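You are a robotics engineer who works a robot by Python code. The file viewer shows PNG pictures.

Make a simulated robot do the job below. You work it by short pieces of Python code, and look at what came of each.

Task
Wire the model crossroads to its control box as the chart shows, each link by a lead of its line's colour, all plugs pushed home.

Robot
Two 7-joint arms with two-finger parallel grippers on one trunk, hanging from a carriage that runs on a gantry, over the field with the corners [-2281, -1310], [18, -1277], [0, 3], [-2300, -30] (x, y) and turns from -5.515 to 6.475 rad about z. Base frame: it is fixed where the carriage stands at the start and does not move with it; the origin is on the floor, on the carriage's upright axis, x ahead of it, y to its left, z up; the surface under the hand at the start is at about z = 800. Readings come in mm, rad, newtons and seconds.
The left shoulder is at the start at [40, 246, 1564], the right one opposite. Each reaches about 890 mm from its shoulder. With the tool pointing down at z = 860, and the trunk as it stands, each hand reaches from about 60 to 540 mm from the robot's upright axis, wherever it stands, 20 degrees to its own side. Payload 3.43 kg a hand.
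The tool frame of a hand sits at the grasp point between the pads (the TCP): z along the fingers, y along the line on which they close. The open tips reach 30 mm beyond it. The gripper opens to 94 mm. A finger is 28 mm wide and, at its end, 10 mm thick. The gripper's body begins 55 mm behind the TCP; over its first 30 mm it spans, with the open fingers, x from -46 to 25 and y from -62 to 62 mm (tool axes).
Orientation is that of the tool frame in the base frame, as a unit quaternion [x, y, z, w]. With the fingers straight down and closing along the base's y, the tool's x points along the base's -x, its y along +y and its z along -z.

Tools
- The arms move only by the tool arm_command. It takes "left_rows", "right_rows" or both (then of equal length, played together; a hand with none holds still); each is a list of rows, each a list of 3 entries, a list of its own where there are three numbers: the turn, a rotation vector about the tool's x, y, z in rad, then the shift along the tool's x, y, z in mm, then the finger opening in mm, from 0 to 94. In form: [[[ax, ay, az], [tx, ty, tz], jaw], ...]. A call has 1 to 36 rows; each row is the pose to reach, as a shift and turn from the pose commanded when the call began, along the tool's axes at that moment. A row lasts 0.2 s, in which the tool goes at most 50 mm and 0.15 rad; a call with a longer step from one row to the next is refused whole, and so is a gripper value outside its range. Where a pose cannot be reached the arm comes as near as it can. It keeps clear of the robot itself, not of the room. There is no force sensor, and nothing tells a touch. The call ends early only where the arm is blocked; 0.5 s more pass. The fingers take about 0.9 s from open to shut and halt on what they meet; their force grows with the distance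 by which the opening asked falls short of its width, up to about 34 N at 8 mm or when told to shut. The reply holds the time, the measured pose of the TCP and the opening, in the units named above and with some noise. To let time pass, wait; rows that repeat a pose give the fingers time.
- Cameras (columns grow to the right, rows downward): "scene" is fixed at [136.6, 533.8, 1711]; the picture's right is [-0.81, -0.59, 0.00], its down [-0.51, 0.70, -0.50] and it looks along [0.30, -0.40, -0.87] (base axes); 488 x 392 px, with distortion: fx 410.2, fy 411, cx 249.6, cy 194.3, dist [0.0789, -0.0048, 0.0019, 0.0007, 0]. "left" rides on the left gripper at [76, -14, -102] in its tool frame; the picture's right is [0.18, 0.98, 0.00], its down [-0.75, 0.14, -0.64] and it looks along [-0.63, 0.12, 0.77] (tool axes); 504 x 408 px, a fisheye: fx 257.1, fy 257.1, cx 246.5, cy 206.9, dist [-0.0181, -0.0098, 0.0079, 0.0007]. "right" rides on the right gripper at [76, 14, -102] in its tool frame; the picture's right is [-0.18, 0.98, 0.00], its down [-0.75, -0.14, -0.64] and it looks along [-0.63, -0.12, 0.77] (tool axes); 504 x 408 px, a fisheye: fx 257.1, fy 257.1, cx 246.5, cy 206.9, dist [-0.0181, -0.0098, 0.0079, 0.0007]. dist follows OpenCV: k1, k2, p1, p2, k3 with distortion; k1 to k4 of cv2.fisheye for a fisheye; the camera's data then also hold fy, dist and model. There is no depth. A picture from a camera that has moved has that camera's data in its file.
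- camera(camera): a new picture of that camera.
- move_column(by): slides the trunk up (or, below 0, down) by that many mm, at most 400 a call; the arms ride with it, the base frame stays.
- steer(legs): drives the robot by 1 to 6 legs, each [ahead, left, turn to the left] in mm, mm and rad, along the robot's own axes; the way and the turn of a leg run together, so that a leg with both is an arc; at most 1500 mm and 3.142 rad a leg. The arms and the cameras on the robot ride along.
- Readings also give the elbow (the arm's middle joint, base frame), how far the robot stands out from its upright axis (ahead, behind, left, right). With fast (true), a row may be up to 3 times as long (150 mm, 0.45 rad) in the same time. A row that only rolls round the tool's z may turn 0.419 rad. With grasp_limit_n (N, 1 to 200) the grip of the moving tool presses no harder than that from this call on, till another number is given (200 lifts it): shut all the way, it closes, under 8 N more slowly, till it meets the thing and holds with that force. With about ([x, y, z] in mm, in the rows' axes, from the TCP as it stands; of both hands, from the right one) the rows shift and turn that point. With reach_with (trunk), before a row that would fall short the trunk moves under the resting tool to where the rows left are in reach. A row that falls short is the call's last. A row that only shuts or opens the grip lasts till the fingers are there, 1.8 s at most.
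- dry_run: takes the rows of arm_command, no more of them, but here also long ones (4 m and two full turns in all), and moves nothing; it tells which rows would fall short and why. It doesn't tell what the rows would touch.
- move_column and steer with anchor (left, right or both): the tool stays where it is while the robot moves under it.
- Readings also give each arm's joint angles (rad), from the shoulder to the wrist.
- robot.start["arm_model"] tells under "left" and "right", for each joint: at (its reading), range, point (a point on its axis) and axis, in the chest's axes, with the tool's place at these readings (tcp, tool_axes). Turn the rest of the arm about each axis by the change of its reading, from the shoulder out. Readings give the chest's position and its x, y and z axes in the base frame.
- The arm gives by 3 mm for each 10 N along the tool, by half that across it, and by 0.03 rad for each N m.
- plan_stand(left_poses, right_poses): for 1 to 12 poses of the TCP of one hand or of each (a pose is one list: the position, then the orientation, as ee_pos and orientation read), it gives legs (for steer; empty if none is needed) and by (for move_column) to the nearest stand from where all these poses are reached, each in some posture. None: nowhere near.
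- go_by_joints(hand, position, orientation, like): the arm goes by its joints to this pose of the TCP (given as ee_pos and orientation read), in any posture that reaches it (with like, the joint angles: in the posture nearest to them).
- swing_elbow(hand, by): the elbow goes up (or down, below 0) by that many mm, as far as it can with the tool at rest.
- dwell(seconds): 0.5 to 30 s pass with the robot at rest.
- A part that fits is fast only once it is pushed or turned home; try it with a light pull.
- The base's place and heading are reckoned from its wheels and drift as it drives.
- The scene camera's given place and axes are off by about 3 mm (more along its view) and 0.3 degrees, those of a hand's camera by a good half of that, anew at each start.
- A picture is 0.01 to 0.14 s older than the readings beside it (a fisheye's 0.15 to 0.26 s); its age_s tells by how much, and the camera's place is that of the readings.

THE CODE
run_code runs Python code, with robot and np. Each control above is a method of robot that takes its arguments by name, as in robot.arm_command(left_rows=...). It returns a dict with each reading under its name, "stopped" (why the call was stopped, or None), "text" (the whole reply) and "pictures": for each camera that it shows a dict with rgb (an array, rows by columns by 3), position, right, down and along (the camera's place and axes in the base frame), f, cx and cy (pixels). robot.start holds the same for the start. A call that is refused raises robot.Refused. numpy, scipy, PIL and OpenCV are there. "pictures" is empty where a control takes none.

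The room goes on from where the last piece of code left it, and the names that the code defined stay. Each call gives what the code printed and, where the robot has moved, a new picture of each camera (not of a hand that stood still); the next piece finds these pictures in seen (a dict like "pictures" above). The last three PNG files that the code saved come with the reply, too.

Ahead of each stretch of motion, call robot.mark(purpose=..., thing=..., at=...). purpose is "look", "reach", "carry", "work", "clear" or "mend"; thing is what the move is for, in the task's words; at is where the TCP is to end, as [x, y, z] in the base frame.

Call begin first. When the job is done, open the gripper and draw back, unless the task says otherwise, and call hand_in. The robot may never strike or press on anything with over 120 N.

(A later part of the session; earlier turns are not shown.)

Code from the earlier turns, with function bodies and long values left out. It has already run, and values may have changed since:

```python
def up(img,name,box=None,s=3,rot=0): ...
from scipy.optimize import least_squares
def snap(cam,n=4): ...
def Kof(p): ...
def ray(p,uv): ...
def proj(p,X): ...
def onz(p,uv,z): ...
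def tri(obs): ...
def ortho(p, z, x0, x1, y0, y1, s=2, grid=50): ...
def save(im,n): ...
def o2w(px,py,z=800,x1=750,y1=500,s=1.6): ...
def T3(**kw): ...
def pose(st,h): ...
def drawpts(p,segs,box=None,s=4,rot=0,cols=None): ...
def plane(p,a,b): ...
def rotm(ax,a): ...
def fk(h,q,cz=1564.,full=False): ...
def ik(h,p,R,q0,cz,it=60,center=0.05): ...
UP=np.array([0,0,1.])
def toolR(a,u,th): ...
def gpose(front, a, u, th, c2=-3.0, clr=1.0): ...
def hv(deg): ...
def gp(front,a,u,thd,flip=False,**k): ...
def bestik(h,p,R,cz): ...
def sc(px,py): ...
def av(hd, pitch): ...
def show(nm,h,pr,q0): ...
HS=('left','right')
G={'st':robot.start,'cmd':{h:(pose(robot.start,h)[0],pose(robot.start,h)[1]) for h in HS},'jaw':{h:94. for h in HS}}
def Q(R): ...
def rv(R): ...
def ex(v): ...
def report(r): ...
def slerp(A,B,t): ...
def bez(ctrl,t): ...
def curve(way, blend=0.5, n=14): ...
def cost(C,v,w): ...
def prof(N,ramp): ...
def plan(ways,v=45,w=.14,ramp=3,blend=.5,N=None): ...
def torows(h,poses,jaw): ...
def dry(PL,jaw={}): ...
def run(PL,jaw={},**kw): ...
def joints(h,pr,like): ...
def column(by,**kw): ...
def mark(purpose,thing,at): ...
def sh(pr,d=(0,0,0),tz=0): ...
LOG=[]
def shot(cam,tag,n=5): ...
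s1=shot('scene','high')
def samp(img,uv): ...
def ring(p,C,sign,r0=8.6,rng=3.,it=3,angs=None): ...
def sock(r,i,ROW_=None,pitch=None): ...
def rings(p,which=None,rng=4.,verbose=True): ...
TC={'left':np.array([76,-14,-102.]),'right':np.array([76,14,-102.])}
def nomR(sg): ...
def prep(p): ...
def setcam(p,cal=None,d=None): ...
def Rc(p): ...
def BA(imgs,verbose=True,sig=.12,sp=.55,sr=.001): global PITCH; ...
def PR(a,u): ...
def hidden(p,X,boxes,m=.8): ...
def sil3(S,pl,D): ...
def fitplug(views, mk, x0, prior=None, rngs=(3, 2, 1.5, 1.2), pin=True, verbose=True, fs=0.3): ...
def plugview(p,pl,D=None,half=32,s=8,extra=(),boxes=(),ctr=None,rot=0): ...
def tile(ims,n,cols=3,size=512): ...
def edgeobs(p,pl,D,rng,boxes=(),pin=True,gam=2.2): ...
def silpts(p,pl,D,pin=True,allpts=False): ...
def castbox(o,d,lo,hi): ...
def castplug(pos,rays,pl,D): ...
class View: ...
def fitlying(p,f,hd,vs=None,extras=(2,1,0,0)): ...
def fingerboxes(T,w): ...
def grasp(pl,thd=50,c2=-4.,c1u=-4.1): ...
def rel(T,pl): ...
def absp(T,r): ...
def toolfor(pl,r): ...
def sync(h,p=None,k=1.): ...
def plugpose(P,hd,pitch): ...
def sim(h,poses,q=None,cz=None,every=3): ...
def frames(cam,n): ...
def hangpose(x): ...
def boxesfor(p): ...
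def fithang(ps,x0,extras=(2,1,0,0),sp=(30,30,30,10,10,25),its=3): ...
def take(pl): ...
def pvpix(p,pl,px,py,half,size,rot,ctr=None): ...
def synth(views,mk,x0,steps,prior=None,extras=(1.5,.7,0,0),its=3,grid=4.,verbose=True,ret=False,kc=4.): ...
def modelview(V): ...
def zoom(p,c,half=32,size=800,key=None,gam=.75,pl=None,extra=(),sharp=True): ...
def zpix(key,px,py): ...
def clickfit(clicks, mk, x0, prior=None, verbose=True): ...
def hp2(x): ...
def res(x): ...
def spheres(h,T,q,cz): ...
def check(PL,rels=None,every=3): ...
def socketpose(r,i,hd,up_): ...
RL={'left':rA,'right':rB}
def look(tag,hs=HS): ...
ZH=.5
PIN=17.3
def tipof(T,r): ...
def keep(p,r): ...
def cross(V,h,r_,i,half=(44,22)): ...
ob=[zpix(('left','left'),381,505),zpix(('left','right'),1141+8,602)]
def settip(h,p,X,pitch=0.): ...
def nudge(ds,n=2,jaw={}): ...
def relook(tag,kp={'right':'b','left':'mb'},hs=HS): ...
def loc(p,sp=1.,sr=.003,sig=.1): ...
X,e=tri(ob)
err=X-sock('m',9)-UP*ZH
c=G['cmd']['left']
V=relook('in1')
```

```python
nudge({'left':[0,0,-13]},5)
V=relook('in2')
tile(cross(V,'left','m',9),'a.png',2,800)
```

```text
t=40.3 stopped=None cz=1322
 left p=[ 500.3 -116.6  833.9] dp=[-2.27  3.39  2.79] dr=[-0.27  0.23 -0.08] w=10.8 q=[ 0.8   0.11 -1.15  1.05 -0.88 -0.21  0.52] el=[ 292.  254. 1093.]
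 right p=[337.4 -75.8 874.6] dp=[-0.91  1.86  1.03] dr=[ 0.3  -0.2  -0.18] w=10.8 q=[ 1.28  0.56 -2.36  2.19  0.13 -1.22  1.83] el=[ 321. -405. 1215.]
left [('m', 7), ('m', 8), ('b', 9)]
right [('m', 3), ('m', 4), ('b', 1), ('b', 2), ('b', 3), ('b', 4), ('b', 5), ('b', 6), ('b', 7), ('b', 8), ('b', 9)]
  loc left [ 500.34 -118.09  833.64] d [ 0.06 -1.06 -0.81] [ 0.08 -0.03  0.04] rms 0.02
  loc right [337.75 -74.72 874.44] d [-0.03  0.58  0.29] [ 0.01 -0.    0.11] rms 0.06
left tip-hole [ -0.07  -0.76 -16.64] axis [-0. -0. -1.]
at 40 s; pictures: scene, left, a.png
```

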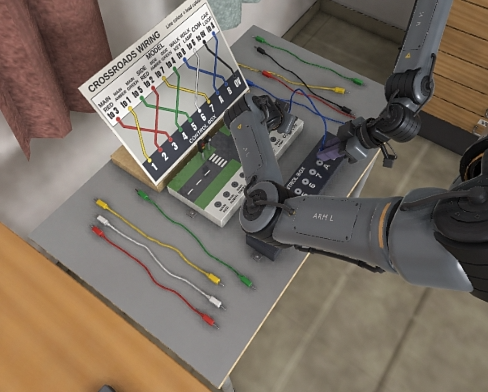

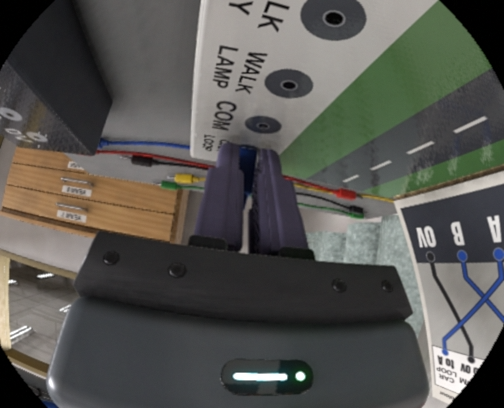

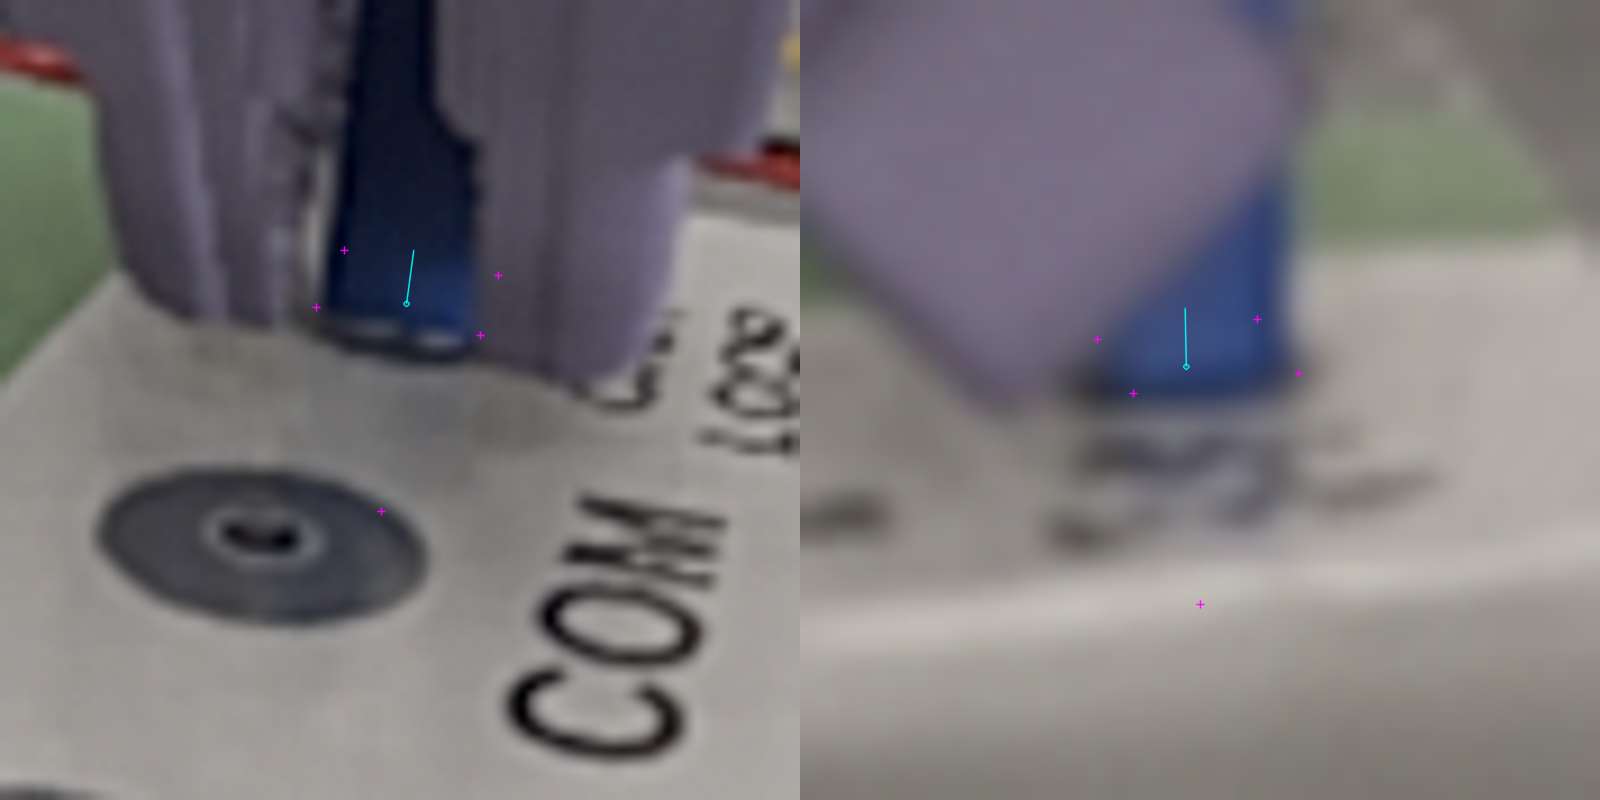

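```python
Vp=V
nudge({'left':[0,.5,-2.5]},2)
V=relook('in3')
def gapview(p,r_,i,key=None,half=26): 
    S_=sock(r_,i)+UP*ZH; return zoom(p,proj(p,S_)[0],half,key=key,extra=[S_],gam=.6)
print(V['left']['T'][0]-Vp['left']['T'][0])
tile([gapview(Vp['left'],'m',9),gapview(V['left'],'m',9),gapview(Vp['right'],'m',9,half=20),gapview(V['right'],'m',9,half=20)],'a.png',2,700)
```

```text
t=40.8 stopped=None cz=1322
 left p=[ 500.4 -116.5  833.8] dp=[-2.17  2.99  5.19] dr=[-0.5   0.24 -0.26] w=10.8 q=[ 0.8   0.11 -1.15  1.04 -0.88 -0.21  0.52] el=[ 292.  254. 1093.]
 right p=[338.1 -75.6 875.1] dp=[-0.21  2.06  1.53] dr=[ 0.18 -0.33 -0.47] w=10.8 q=[ 1.28  0.56 -2.36  2.19  0.13 -1.22  1.83] el=[ 321. -405. 1215.]
left [('m', 7), ('m', 8), ('b', 9)]
right [('m', 3), ('m', 4), ('b', 2), ('b', 3), ('b', 4), ('b', 5), ('b', 6), ('b', 7), ('b', 8), ('b', 9)]
  loc left [ 500.43 -118.08  833.53] d [-0.05 -1.8  -0.48] [0.11 0.08 0.09] rms 0.04
  loc right [337.94 -74.65 874.4 ] d [-0.19  0.44 -0.05] [0.02 0.01 0.13] rms 0.04
[ 0.09  0.01 -0.11]
at 41 s; pictures: scene, a.png
```

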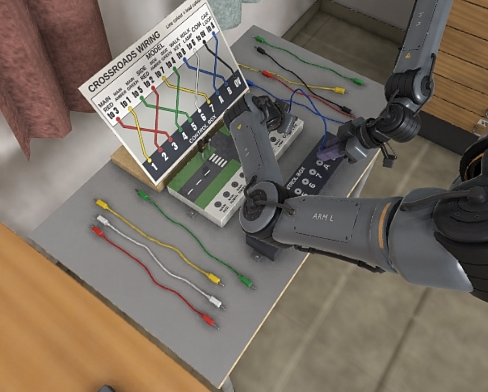

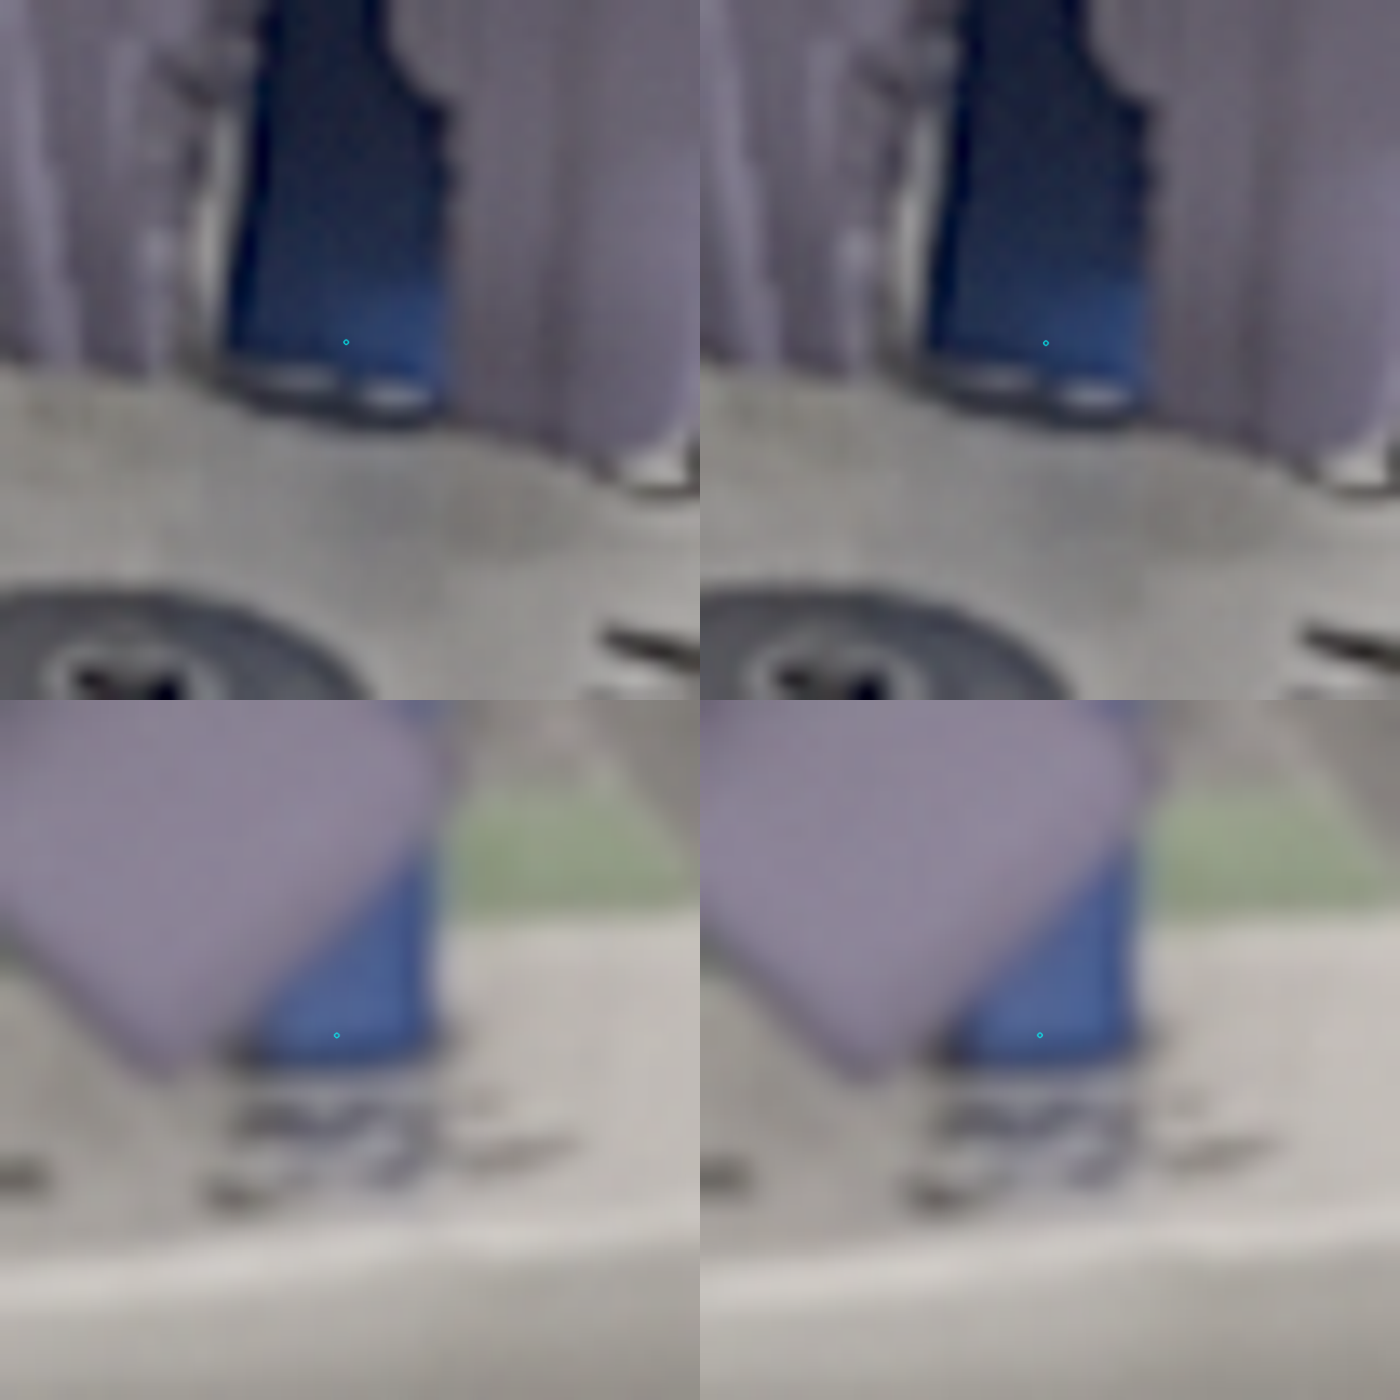

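```python
Vp=V
nudge({'left':[-.3,.5,7.2]},3)
V=relook('pull1')
print(V['left']['T'][0]-Vp['left']['T'][0])
tile([gapview(Vp['left'],'m',9),gapview(V['left'],'m',9)],'a.png',2,700)
```

```text
t=41.7 stopped=None cz=1321
 left p=[ 500.1 -116.8  834. ] dp=[-2.17  2.19 -1.81] dr=[-0.08 -0.04  0.1 ] w=10.8 q=[ 0.8   0.12 -1.15  1.06 -0.88 -0.22  0.53] el=[ 291.  255. 1091.]
 right p=[338.1 -76.8 875. ] dp=[-0.21  0.86  1.43] dr=[ 0.11 -0.13 -0.35] w=10.8 q=[ 1.28  0.56 -2.36  2.2   0.13 -1.22  1.83] el=[ 319. -405. 1214.]
left [('m', 7), ('m', 8), ('b', 9)]
right [('m', 4), ('m', 8), ('b', 1), ('b', 2), ('b', 3), ('b', 4), ('b', 5), ('b', 6), ('b', 7), ('b', 8), ('b', 9)]
  loc left [ 500.2  -117.99  833.8 ] d [ 0.01 -1.61 -0.66] [0.06 0.08 0.06] rms 0.02
  loc right [337.91 -75.52 874.64] d [-0.07  1.17  0.12] [-0.02  0.    0.03] rms 0.04
[-0.22  0.09  0.27]
at 42 s; pictures: scene, a.png
```

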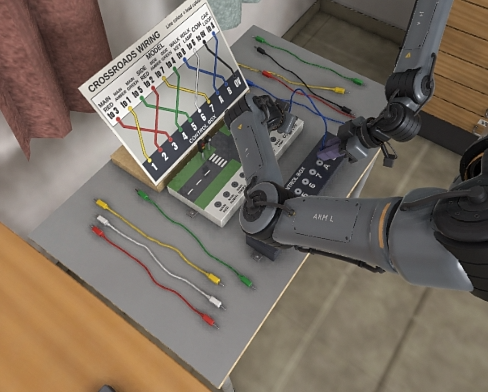

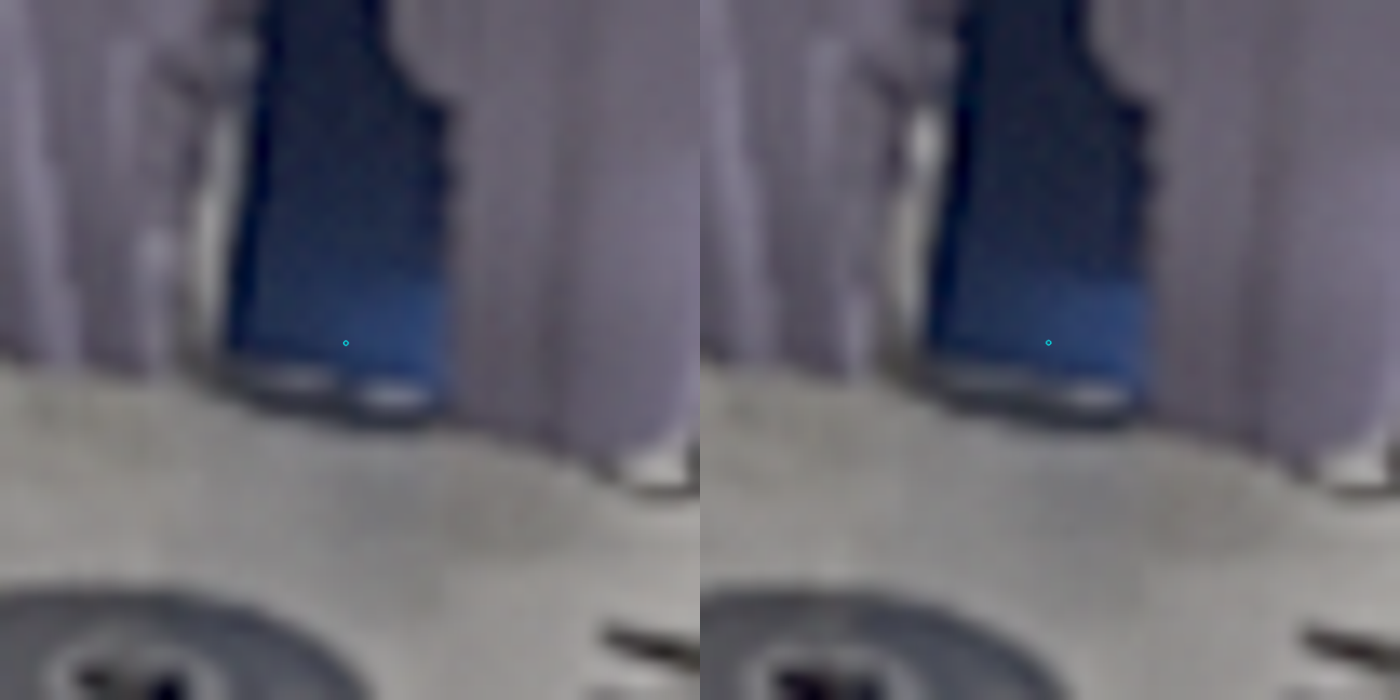

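```python
nudge({'left':[0,0,1.3]},1)
V=relook('pull2')
print(V['left']['T'][0]-Vp['left']['T'][0])
tile([gapview(Vp['left'],'m',9),gapview(V['left'],'m',9)],'a.png',2,700)
```

```text
t=42.1 stopped=None cz=1321
 left p=[ 500.2 -116.8  834. ] dp=[-2.07  2.19 -3.11] dr=[ 0.02  0.16 -0.06] w=10.8 q=[ 0.8   0.11 -1.15  1.06 -0.88 -0.22  0.53] el=[ 291.  255. 1091.]
 right p=[337.9 -76.5 875. ] dp=[-0.41  1.16  1.43] dr=[ 0.11 -0.13 -0.35] w=10.8 q=[ 1.28  0.56 -2.36  2.19  0.13 -1.22  1.83] el=[ 318. -409. 1212.]
left [('m', 7), ('m', 8), ('b', 9)]
right [('m', 4), ('m', 8), ('m', 9), ('b', 1), ('b', 2), ('b', 3), ('b', 4), ('b', 5), ('b', 6), ('b', 7), ('b', 8), ('b', 9)]
  loc left [ 500.15 -117.96  833.79] d [-0.1  -1.54 -0.68] [0.06 0.01 0.09] rms 0.02
  loc right [337.73 -76.01 874.92] d [-0.    0.37  0.42] [-0.05 -0.    0.02] rms 0.04
[-0.28  0.12  0.26]
at 42 s; pictures: scene, a.png
```

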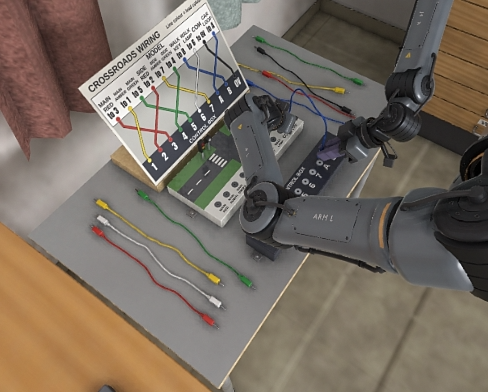

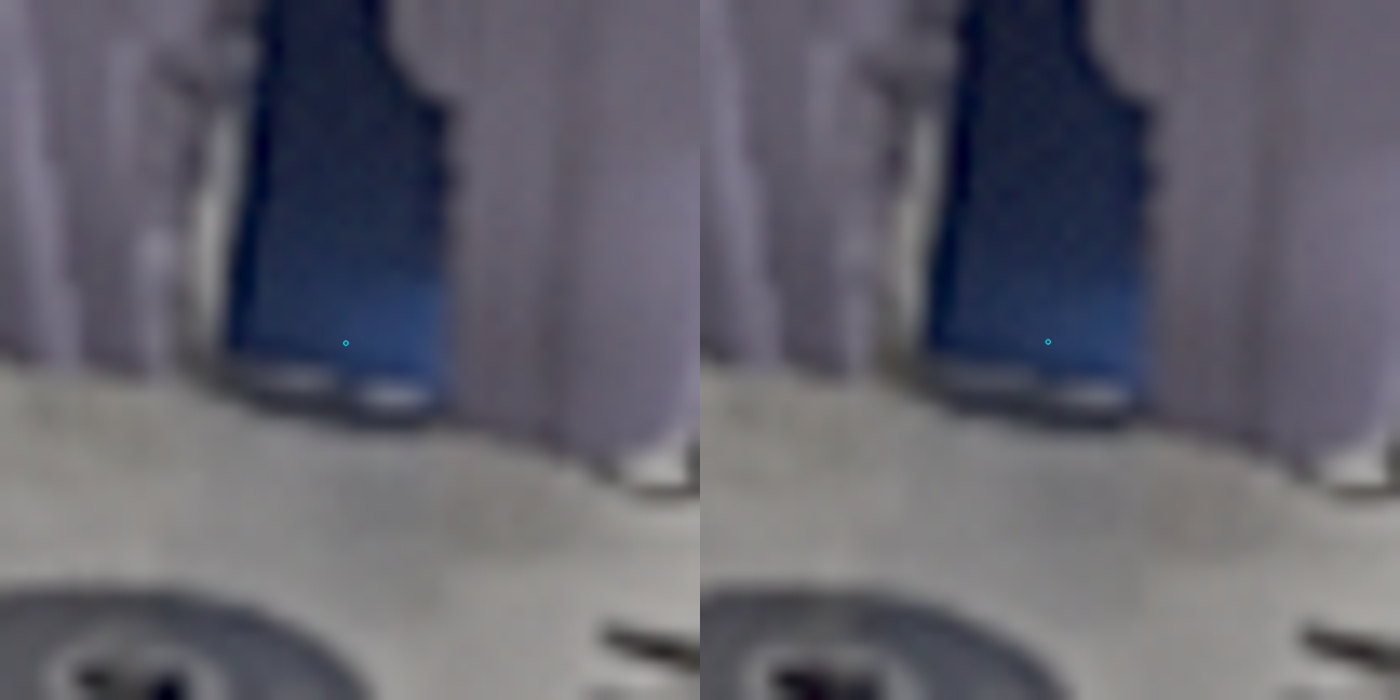

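```python
c=G['cmd']['left']; c0=sh(c,(0,0,-1.8))
rT=rel(take((np.zeros(3),PR(-UP,hv(0)))),(np.zeros(3),PR(-UP,hv(0))))
readyL=toolfor((np.array([425,5,890.]),PR(-UP,hv(85))),rT)
G['cmd0']=G['cmd']['left']; G['cmd']['left']=c0
PL=plan({'left':[sh(c0,(0,10,0),-55),readyL]},v=35,ramp=3); G['cmd']['left']=c
PL['left']=[c0,c0]+PL['left']; check(PL,None,4)
mark('clear','blue plug in CAR LOOP',readyL[0])
run(PL,{'left':[24,24,24,24,24,24,40]})
V=relook('side B',{'left':'mb','right':'b'})
tile(cross(V,'right','b',7,(44,30))+[V['left']['rgb'][::-1,::-1],V['right']['rgb'][::-1,::-1]],'a.png',2,800)
```

```text
0  | [ 502. -119.  835.] [ 0.8  0.1 -1.2  1.  -0.9 -0.2  0.5] m0.51 gap 64
4  | [497. -81. 869.] [ 0.8  0.2 -1.1  1.3 -1.  -0.2  0.6] m0.50 gap 77
8  | [438.   6. 918.] [ 0.8  0.5 -1.   1.7 -1.1 -0.2  0.7] m0.33 gap 79
10  | [426.  22. 926.] [ 0.8  0.6 -1.   1.7 -1.2 -0.1  0.7] m0.31 gap 84
rows 11 least gap 64
t=44.8 stopped=None cz=1320
 left p=[423.7  25.9 924.6] dp=[-2.77  4.1  -1.42] dr=[-0.09 -0.21  0.16] w=39.9 q=[ 0.75  0.59 -1.03  1.73 -1.15 -0.14  0.69] el=[ 254.  415. 1115.]
 right p=[339.  -74.8 874.1] dp=[0.69 2.86 0.53] dr=[ 0.11 -0.13 -0.35] w=10.8 q=[ 1.28  0.56 -2.35  2.2   0.13 -1.22  1.83] el=[ 321. -409. 1213.]
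left [('m', 4), ('m', 5), ('m', 6), ('m', 7), ('m', 8), ('m', 9), ('b', 4), ('b', 5), ('b', 6), ('b', 7), ('b', 8), ('b', 9)]
right [('m', 3), ('m', 4), ('m', 8), ('b', 1), ('b', 2), ('b', 3), ('b', 4), ('b', 5), ('b', 6), ('b', 7), ('b', 8), ('b', 9)]
  loc left [423.76  24.47 923.23] d [-0.14 -1.99 -1.31] [-0.2  -0.02  0.15] rms 0.06
  loc right [337.74 -75.34 874.64] d [-0.66 -0.49  0.65] [0.05 0.02 0.11] rms 0.05
right tip-hole [-0.05  2.27 11.74] axis [ 0.  0. -1.]
at 45 s; pictures: scene, left, a.png
```

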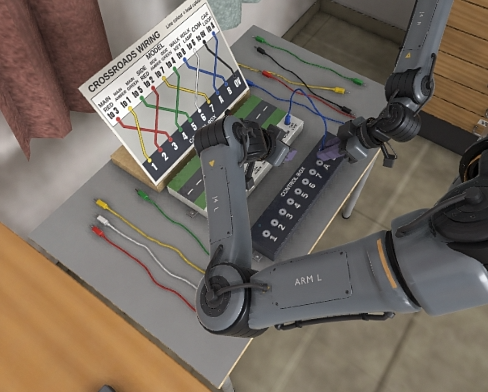

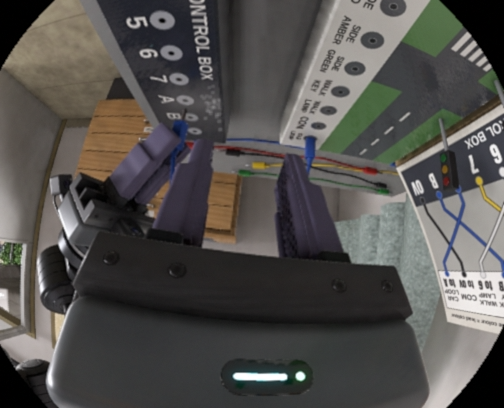

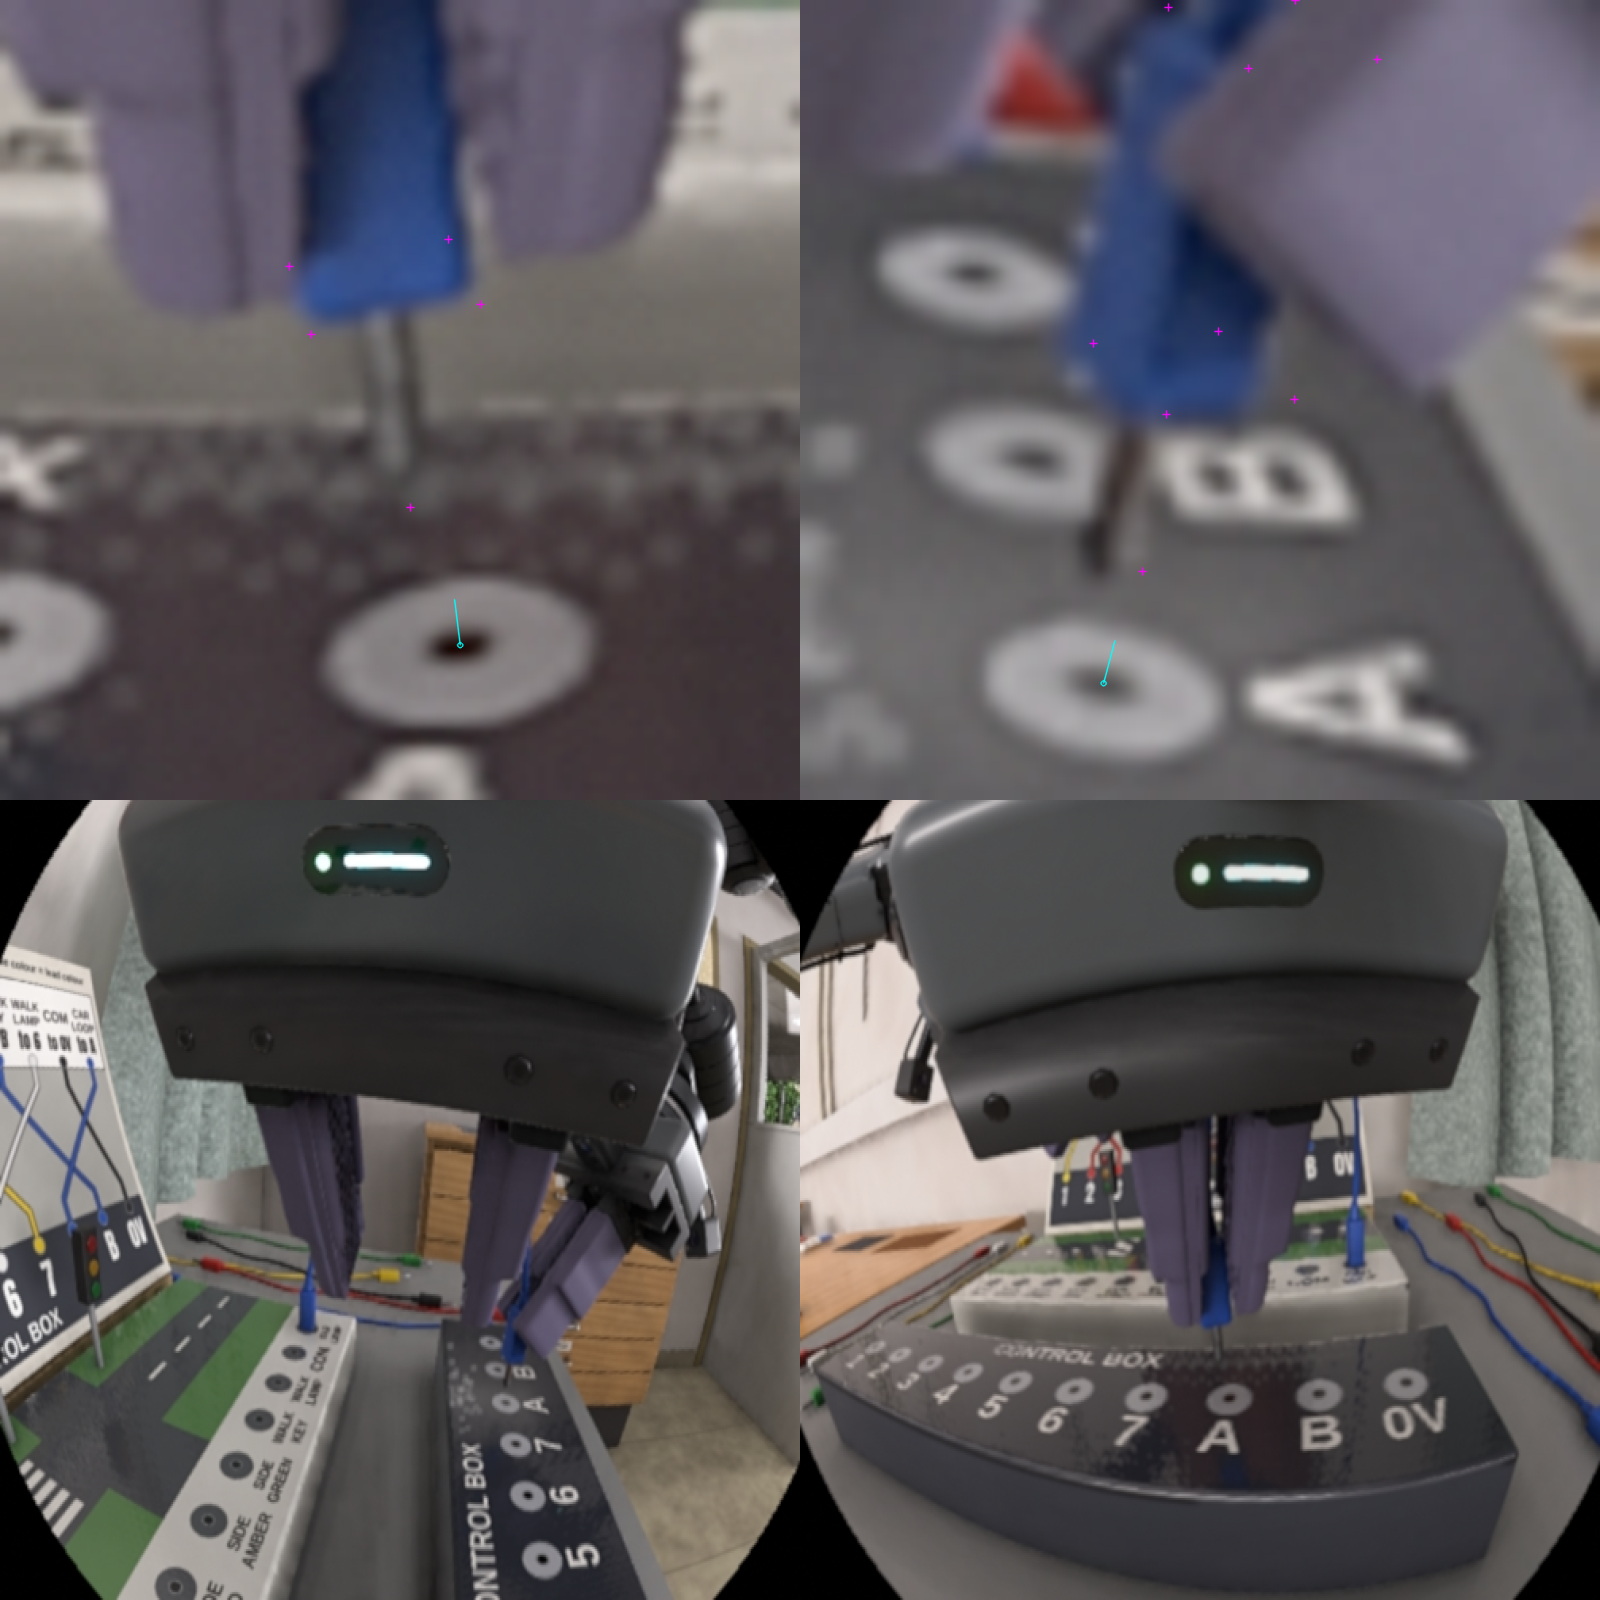

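```python
w=5.3; TIP=(PIN,0,0); Lb=-26.5
def inhand(h,V,clicks):
    T=V[h]['T']; f0,R0=RL[h]
    mkr=lambda x:(f0+x[:3],R0@ex(np.radians(x[3:6])))
    x=clickfit([((h,c),px,py,L_) for c,px,py,L_ in clicks],lambda x:absp(T,mkr(x)),np.zeros(6),prior=lambda x:x/[4,1,4,2,5,1])
    RL[h]=mkr(x); print(h,'front',RL[h][0],'tip',RL[h][0]+RL[h][1][:,0]*PIN,'angle %.1f'%np.degrees(np.arctan2(RL[h][1][0,0],RL[h][1][2,0])))
BA(LOG,verbose=False,sp=.9,sr=.0025)
inhand('right',V,[('right',397,492,TIP),('right',298,327,(0,-w,w)),('right',474,299,(0,w,w)),('left',1106,582,TIP),('left',1058,352,(0,w,-w)),('left',1128,425,(0,-w,-w)),('left',1257,414,(0,-w,w)),('left',1128,25,(Lb,w,-w))])
def aim(h,V,r_,i,up_,level=True):
    T=V[h]['T']; f,R=absp(T,RL[h]); a=R[:,0]; dR=ex(np.cross(a,-UP)) if level and np.linalg.norm(a[:2])>.012 else np.eye(3)
    Tn=toolfor((sock(r_,i)+UP*(ZH+up_)-dR@a*PIN,dR@R),RL[h]); c=G['cmd'][h]
    print(h,'move',Tn[0]-T[0],np.degrees(rv(dR))); return c[0]+Tn[0]-T[0],dR@c[1]
tile(cross(V,'right','b',7,(44,30)),'a.png',2,800)
Tn=aim('right',V,'b',7,2.5)
```

```text
m [500.5   20.34 798.92] 0.0129 b [352.87  18.45 809.09] 0.0137 pitch 35.999 sd [0.45 0.47 0.67] [0.44 0.45 0.71]
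left [ 0.31 -0.01  1.99] [-0.12 -0.03 -0.09] sd [0.49 0.5  0.69]
right [-0.79  1.57  0.61] [-0.09 -0.07 -0.  ] sd [0.68 0.54 0.6 ]
scene [1.71 2.51 1.13] [ 0.14  0.   -0.09] sd [2.07 1.65 1.8 ]
 clicks [-2.17  0.46  2.67  0.59  0.56 -0.62] sd [0.21 0.26 0.2  1.57 0.93 0.79] 
  res [-0.2 -0.3 -0.8  0.5  0.9  0.2  0.1 -0.3 -0.1 -0.4 -0.1  0.   0.3  0.1 -0.5  0. ]
right front [ 8.07  0.46 41.1 ] tip [19.06  0.64 54.46] angle 39.4
right tip-hole [ 2.88  3.66 11.01] axis [ 0.01  0.02 -1.  ]
right move [-2.34 -2.74 -8.2 ] [-0.97  0.57  0.  ]
at 45 s; pictures: a.png
```

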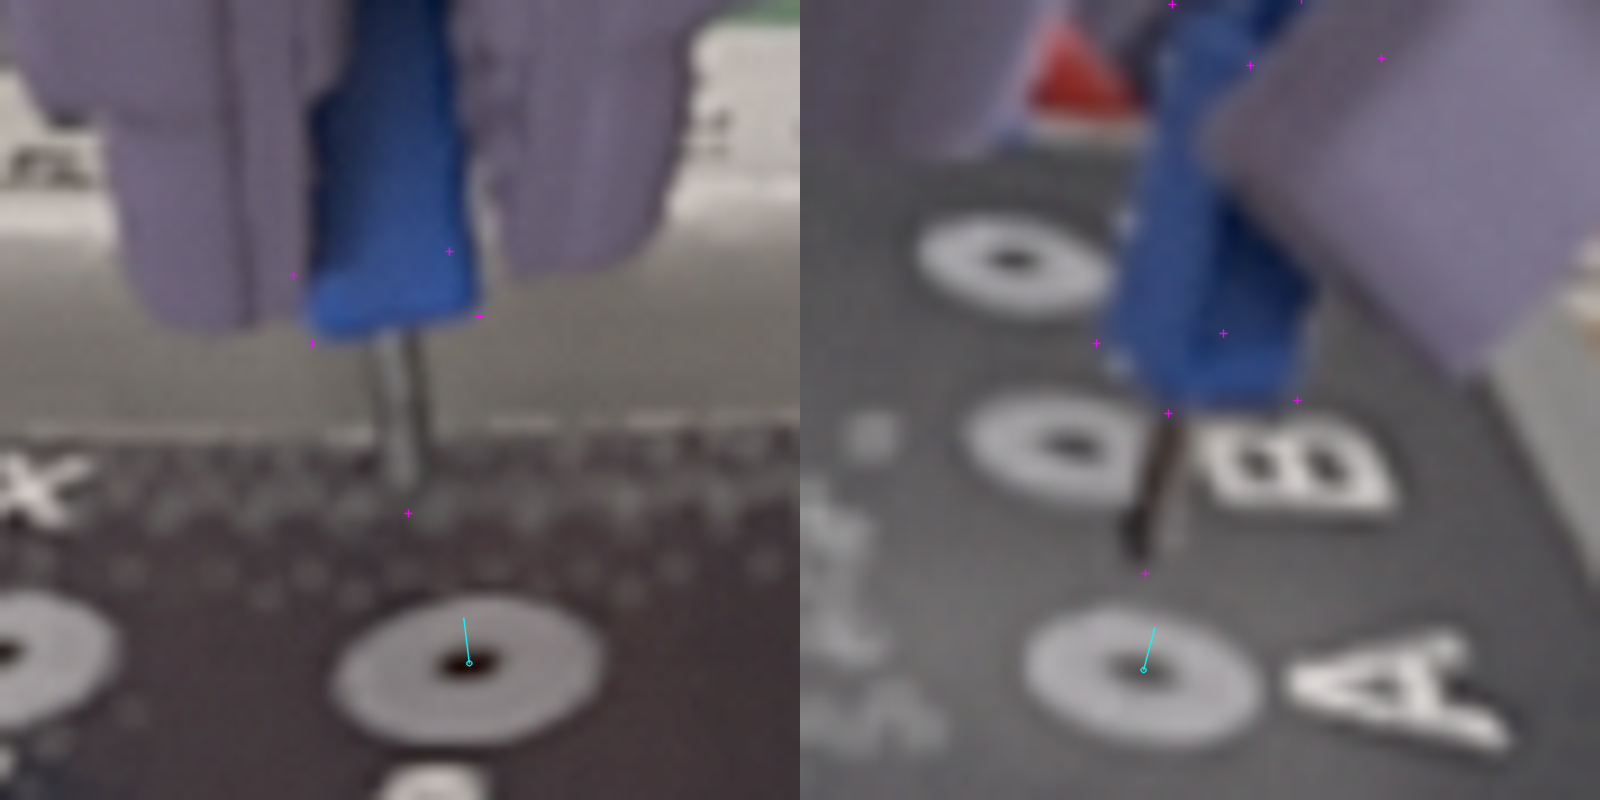

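```python
Tn=aim('right',V,'b',7,2.5,level=False)
mark('work','blue plug into socket A',Tn[0]-UP*20)
run(plan({'right':[Tn]},v=6,ramp=1.5))
KP={'left':'mb','right':'b'}
DONE={('m',9)}
def keep(p,r): p['rings']={k:v for k,v in p['rings'].items() if k[0] in r and k not in DONE}
V=relook('B low')
tile(cross(V,'right','b',7,(44,30)),'a.png',2,800)
```

```text
right move [-2.88 -3.66 -8.51] [0. 0. 0.]
t=45.6 stopped=None cz=1320
 left p=[424.7  24.2 924.7] dp=[-1.77  2.4  -1.32] dr=[-0.09 -0.21  0.16] w=39.9 q=[ 0.75  0.59 -1.03  1.73 -1.15 -0.14  0.69] el=[ 255.  412. 1115.]
 right p=[336.5 -79.9 865.5] dp=[1.06 1.41 0.44] dr=[ 0.11 -0.13 -0.35] w=10.8 q=[ 1.3   0.53 -2.44  2.18  0.21 -1.22  1.83] el=[ 326. -402. 1215.]
left [('m', 4), ('m', 5), ('m', 6), ('m', 7), ('m', 8), ('m', 9), ('b', 4), ('b', 5), ('b', 6), ('b', 7), ('b', 8), ('b', 9)]
right [('m', 8), ('m', 9), ('b', 1), ('b', 2), ('b', 3), ('b', 4), ('b', 5), ('b', 6), ('b', 7), ('b', 8), ('b', 9)]
  loc left [424.5   25.67 923.93] d [-0.09  1.29 -0.01] [-0.09 -0.1  -0.  ] rms 0.17
  loc right [335.61 -80.47 866.87] d [ 0.48 -0.4   1.43] [-0.02 -0.03 -0.  ] rms 0.06
right tip-hole [ 0.77 -1.23  3.44] axis [ 0.01  0.02 -1.  ]
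at 46 s; pictures: scene, right, a.png
```

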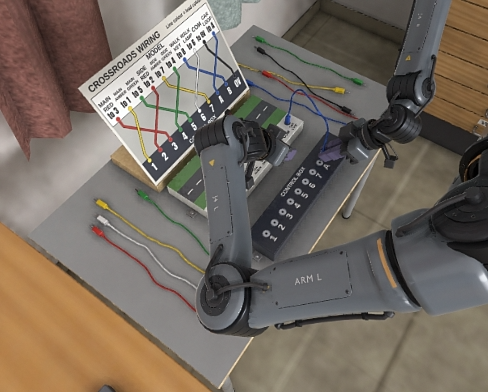

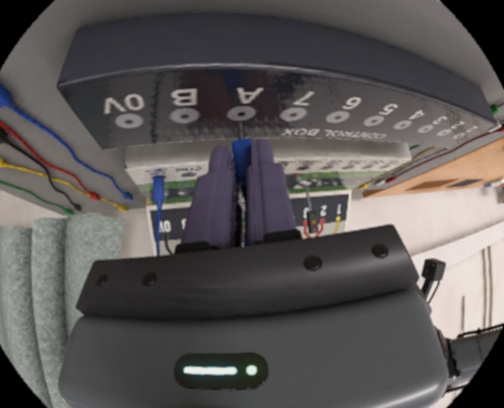

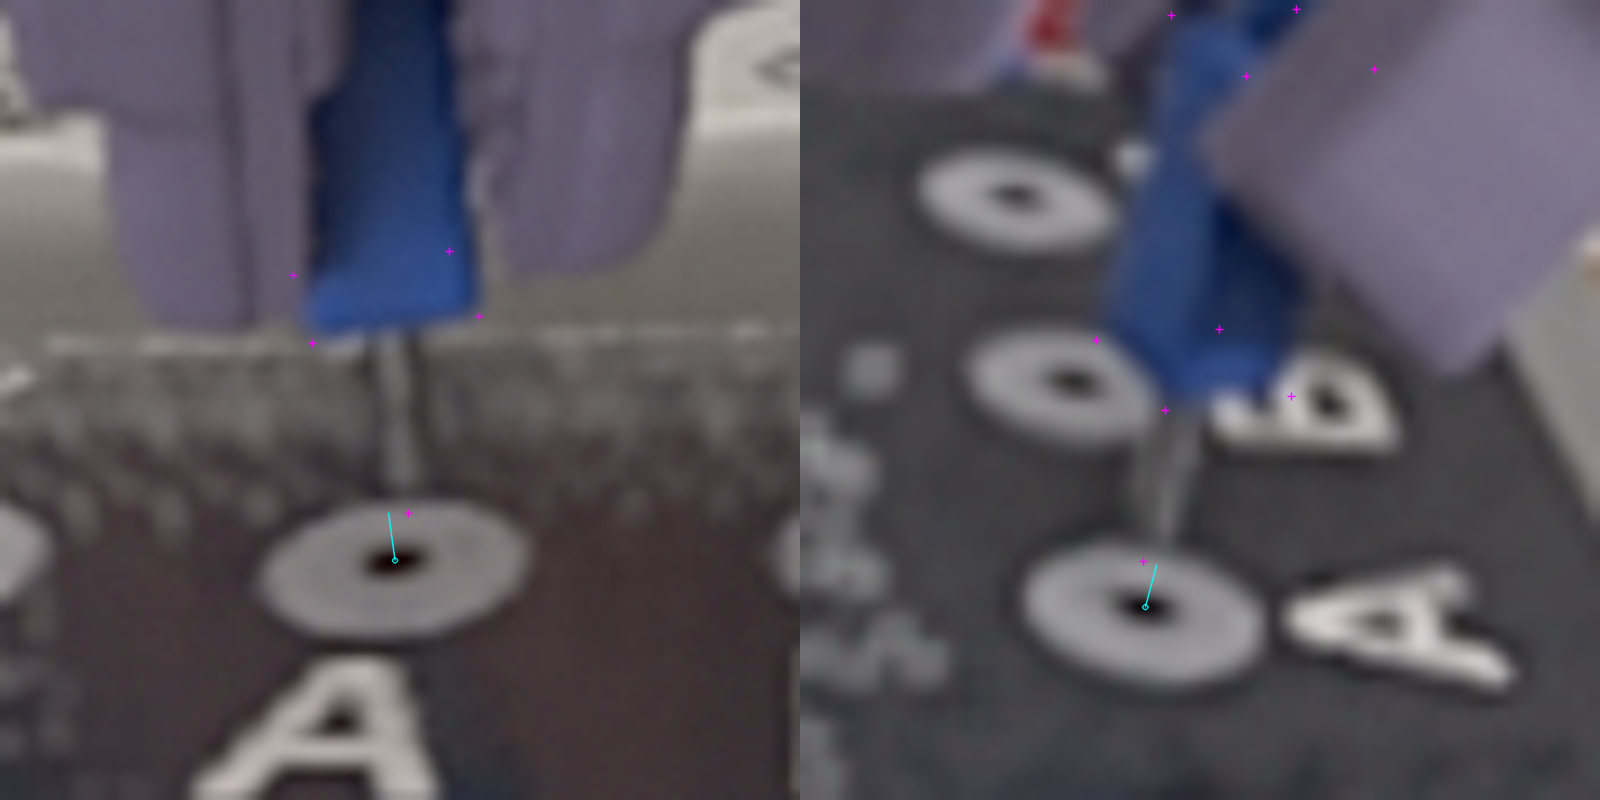

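```python
def enter(h,V,r_,i,off=(0,0),depth=6.,over=5.):
    e=tipof(V[h]['T'],RL[h])-sock(r_,i)-UP*ZH+np.r_[off,0]; c=G['cmd'][h]; l=np.r_[-e[:2],0]; D=e[2]+depth
    run({h:[sh(c,l),sh(c,l-UP*D*.3),sh(c,l-UP*D*.7),sh(c,l-UP*D)]})
    W=relook('enter',KP,(h,)); e2=tipof(W[h]['T'],RL[h])-sock(r_,i)-UP*ZH; print('entered',e2)
    if e2[2]>-depth+2.4: print('NOT FOLLOWING'); return W,False
    nudge({h:[0,0,-(17+e2[2])-over]},5)
    W=relook('press',KP,(h,)); e3=tipof(W[h]['T'],RL[h])-sock(r_,i)-UP*ZH; print('pressed',e3,'give %.1f'%(17+e2[2]+over-(e2[2]-e3[2])))
    W['give']=17+e2[2]+over-(e2[2]-e3[2]); return W,True
W,ok=enter('right',V,'b',7)
V=relook('B pressed')
tile([gapview(V['right'],'b',7),gapview(V['left'],'b',7,half=22)],'a.png',2,700)
```

```text
t=46.6 stopped=None cz=1320
 left p=[424.7  24.3 924.7] dp=[-1.77  2.5  -1.32] dr=[-0.09 -0.21  0.16] w=39.9 q=[ 0.75  0.59 -1.03  1.73 -1.15 -0.14  0.69] el=[ 255.  412. 1115.]
 right p=[334.1 -79.1 857.2] dp=[-0.57  0.98  1.59] dr=[ 0.14 -0.34 -0.37] w=10.8 q=[ 1.3   0.5  -2.46  2.16  0.25 -1.21  1.82] el=[ 327. -391. 1215.]
right [('b', 4), ('b', 5), ('b', 6), ('b', 7), ('b', 8), ('b', 9)]
  loc right [334.37 -79.03 858.92] d [0.12 0.31 2.1 ] [ 0.14 -0.02  0.08] rms 0.05
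entered [-0.44  0.3  -4.48]
t=47.7 stopped=None cz=1320
 left p=[425.5  23.3 924.3] dp=[-0.97  1.5  -1.72] dr=[-0.19 -0.15  0.05] w=39.9 q=[ 0.75  0.59 -1.03  1.73 -1.15 -0.14  0.69] el=[ 255.  412. 1115.]
 right p=[335.  -79.5 846.6] dp=[0.33 0.58 8.51] dr=[ 0.42 -0.66 -0.29] w=10.8 q=[ 1.27  0.48 -2.48  2.12  0.33 -1.2   1.77] el=[ 329. -387. 1207.]
right [('b', 4), ('b', 5), ('b', 6), ('b', 8), ('b', 9)]
  loc right [334.72 -78.82 846.07] d [-0.21  0.42  0.08] [-0.09  0.    0.18] rms 0.05
pressed [  0.15   0.55 -17.24] give 4.8
left [('m', 4), ('m', 5), ('m', 6), ('m', 7), ('m', 8), ('m', 9), ('b', 4), ('b', 5), ('b', 6), ('b', 9)]
right [('b', 3), ('b', 4), ('b', 5), ('b', 6), ('b', 8), ('b', 9)]
  loc left [424.22  24.64 923.69] d [-1.04  0.3  -0.61] [-0.13 -0.04 -0.03] rms 0.08
  loc right [334.68 -78.72 846.08] d [-0.25  0.52  0.09] [-0.14  0.    0.08] rms 0.07
at 48 s; pictures: scene, right, a.png
```

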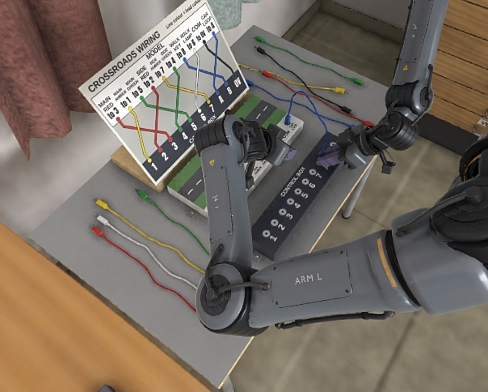

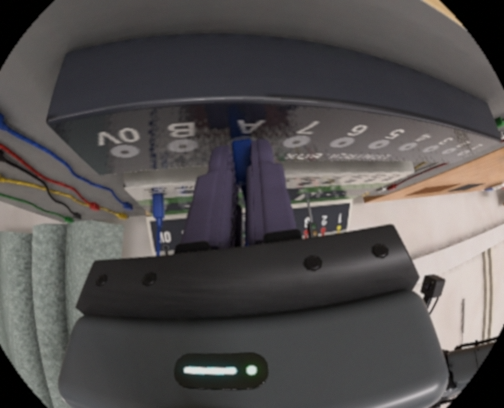

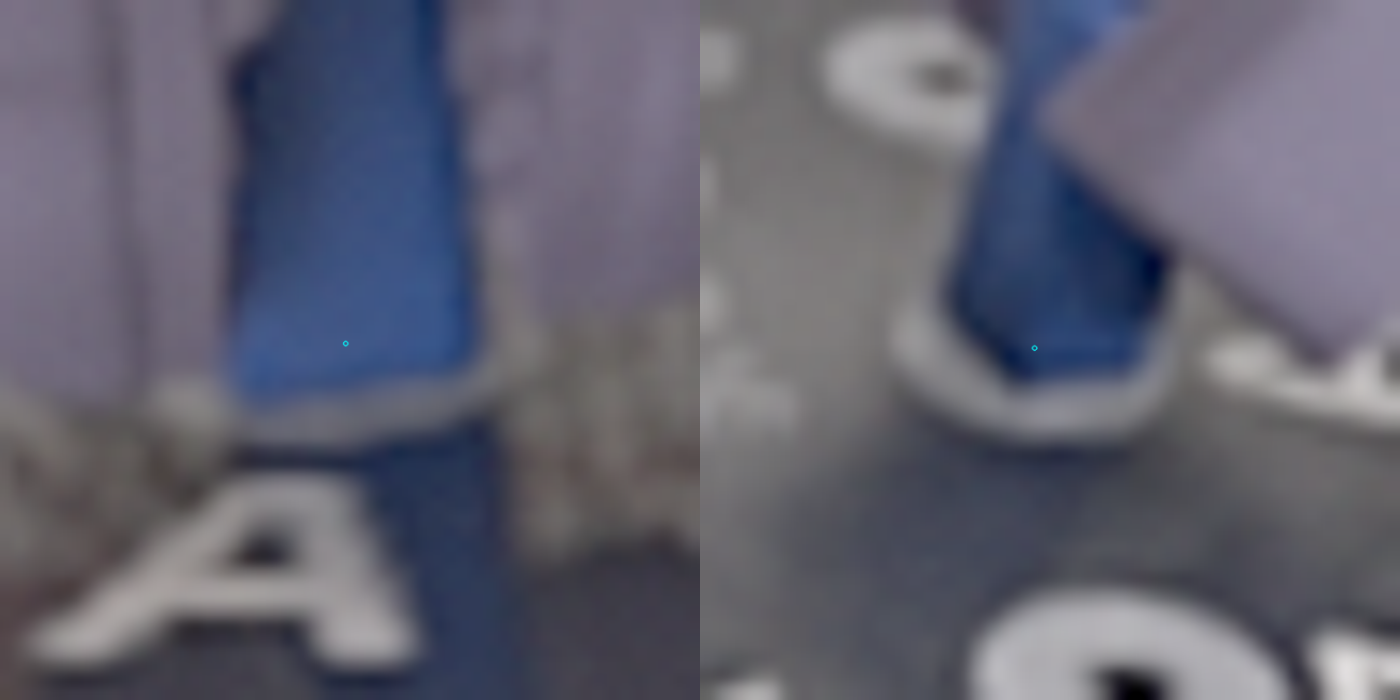

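```python
DONE.add(('b',7)); Vp=V
nudge({'right':[0,0,9.7]},3)
V=relook('B pull',KP,('right','left'))
print(V['right']['T'][0]-Vp['right']['T'][0])
tile([gapview(V['right'],'b',7),gapview(V['left'],'b',7,half=22)],'a.png',2,700)
save(ortho(s1,763,250,880,-480,-150,2.2),'b.png')
p=[p for p in LOG if p['tag']=='hold1' and p['cam']=='left'][0]
save(ortho(p,763,250,880,-480,-150,2.2),'c.png')
```

```text
t=48.8 stopped=None cz=1320
 left p=[425.4  24.6 923.8] dp=[-1.07  2.8  -2.22] dr=[-0.09 -0.26  0.01] w=39.9 q=[ 0.75  0.59 -1.03  1.73 -1.16 -0.14  0.69] el=[ 255.  412. 1115.]
 right p=[336.5 -78.2 847.4] dp=[ 1.83  1.88 -0.39] dr=[ 0.04  0.01 -0.26] w=10.8 q=[ 1.2   0.56 -2.39  2.13  0.33 -1.18  1.65] el=[ 307. -411. 1188.]
right [('b', 3), ('b', 4), ('b', 5), ('b', 8), ('b', 9)]
left [('m', 4), ('m', 5), ('m', 6), ('m', 7), ('m', 8), ('m', 9), ('b', 4), ('b', 5), ('b', 6)]
  loc right [335.28 -78.44 846.35] d [-0.88  0.03 -0.24] [0.09 0.02 0.  ] rms 0.03
  loc left [424.43  25.82 924.01] d [-0.36  0.23 -0.33] [-0.08 -0.08  0.03] rms 0.05
[0.6  0.28 0.28]
at 49 s; pictures: scene, a.png, b.png, c.png
```

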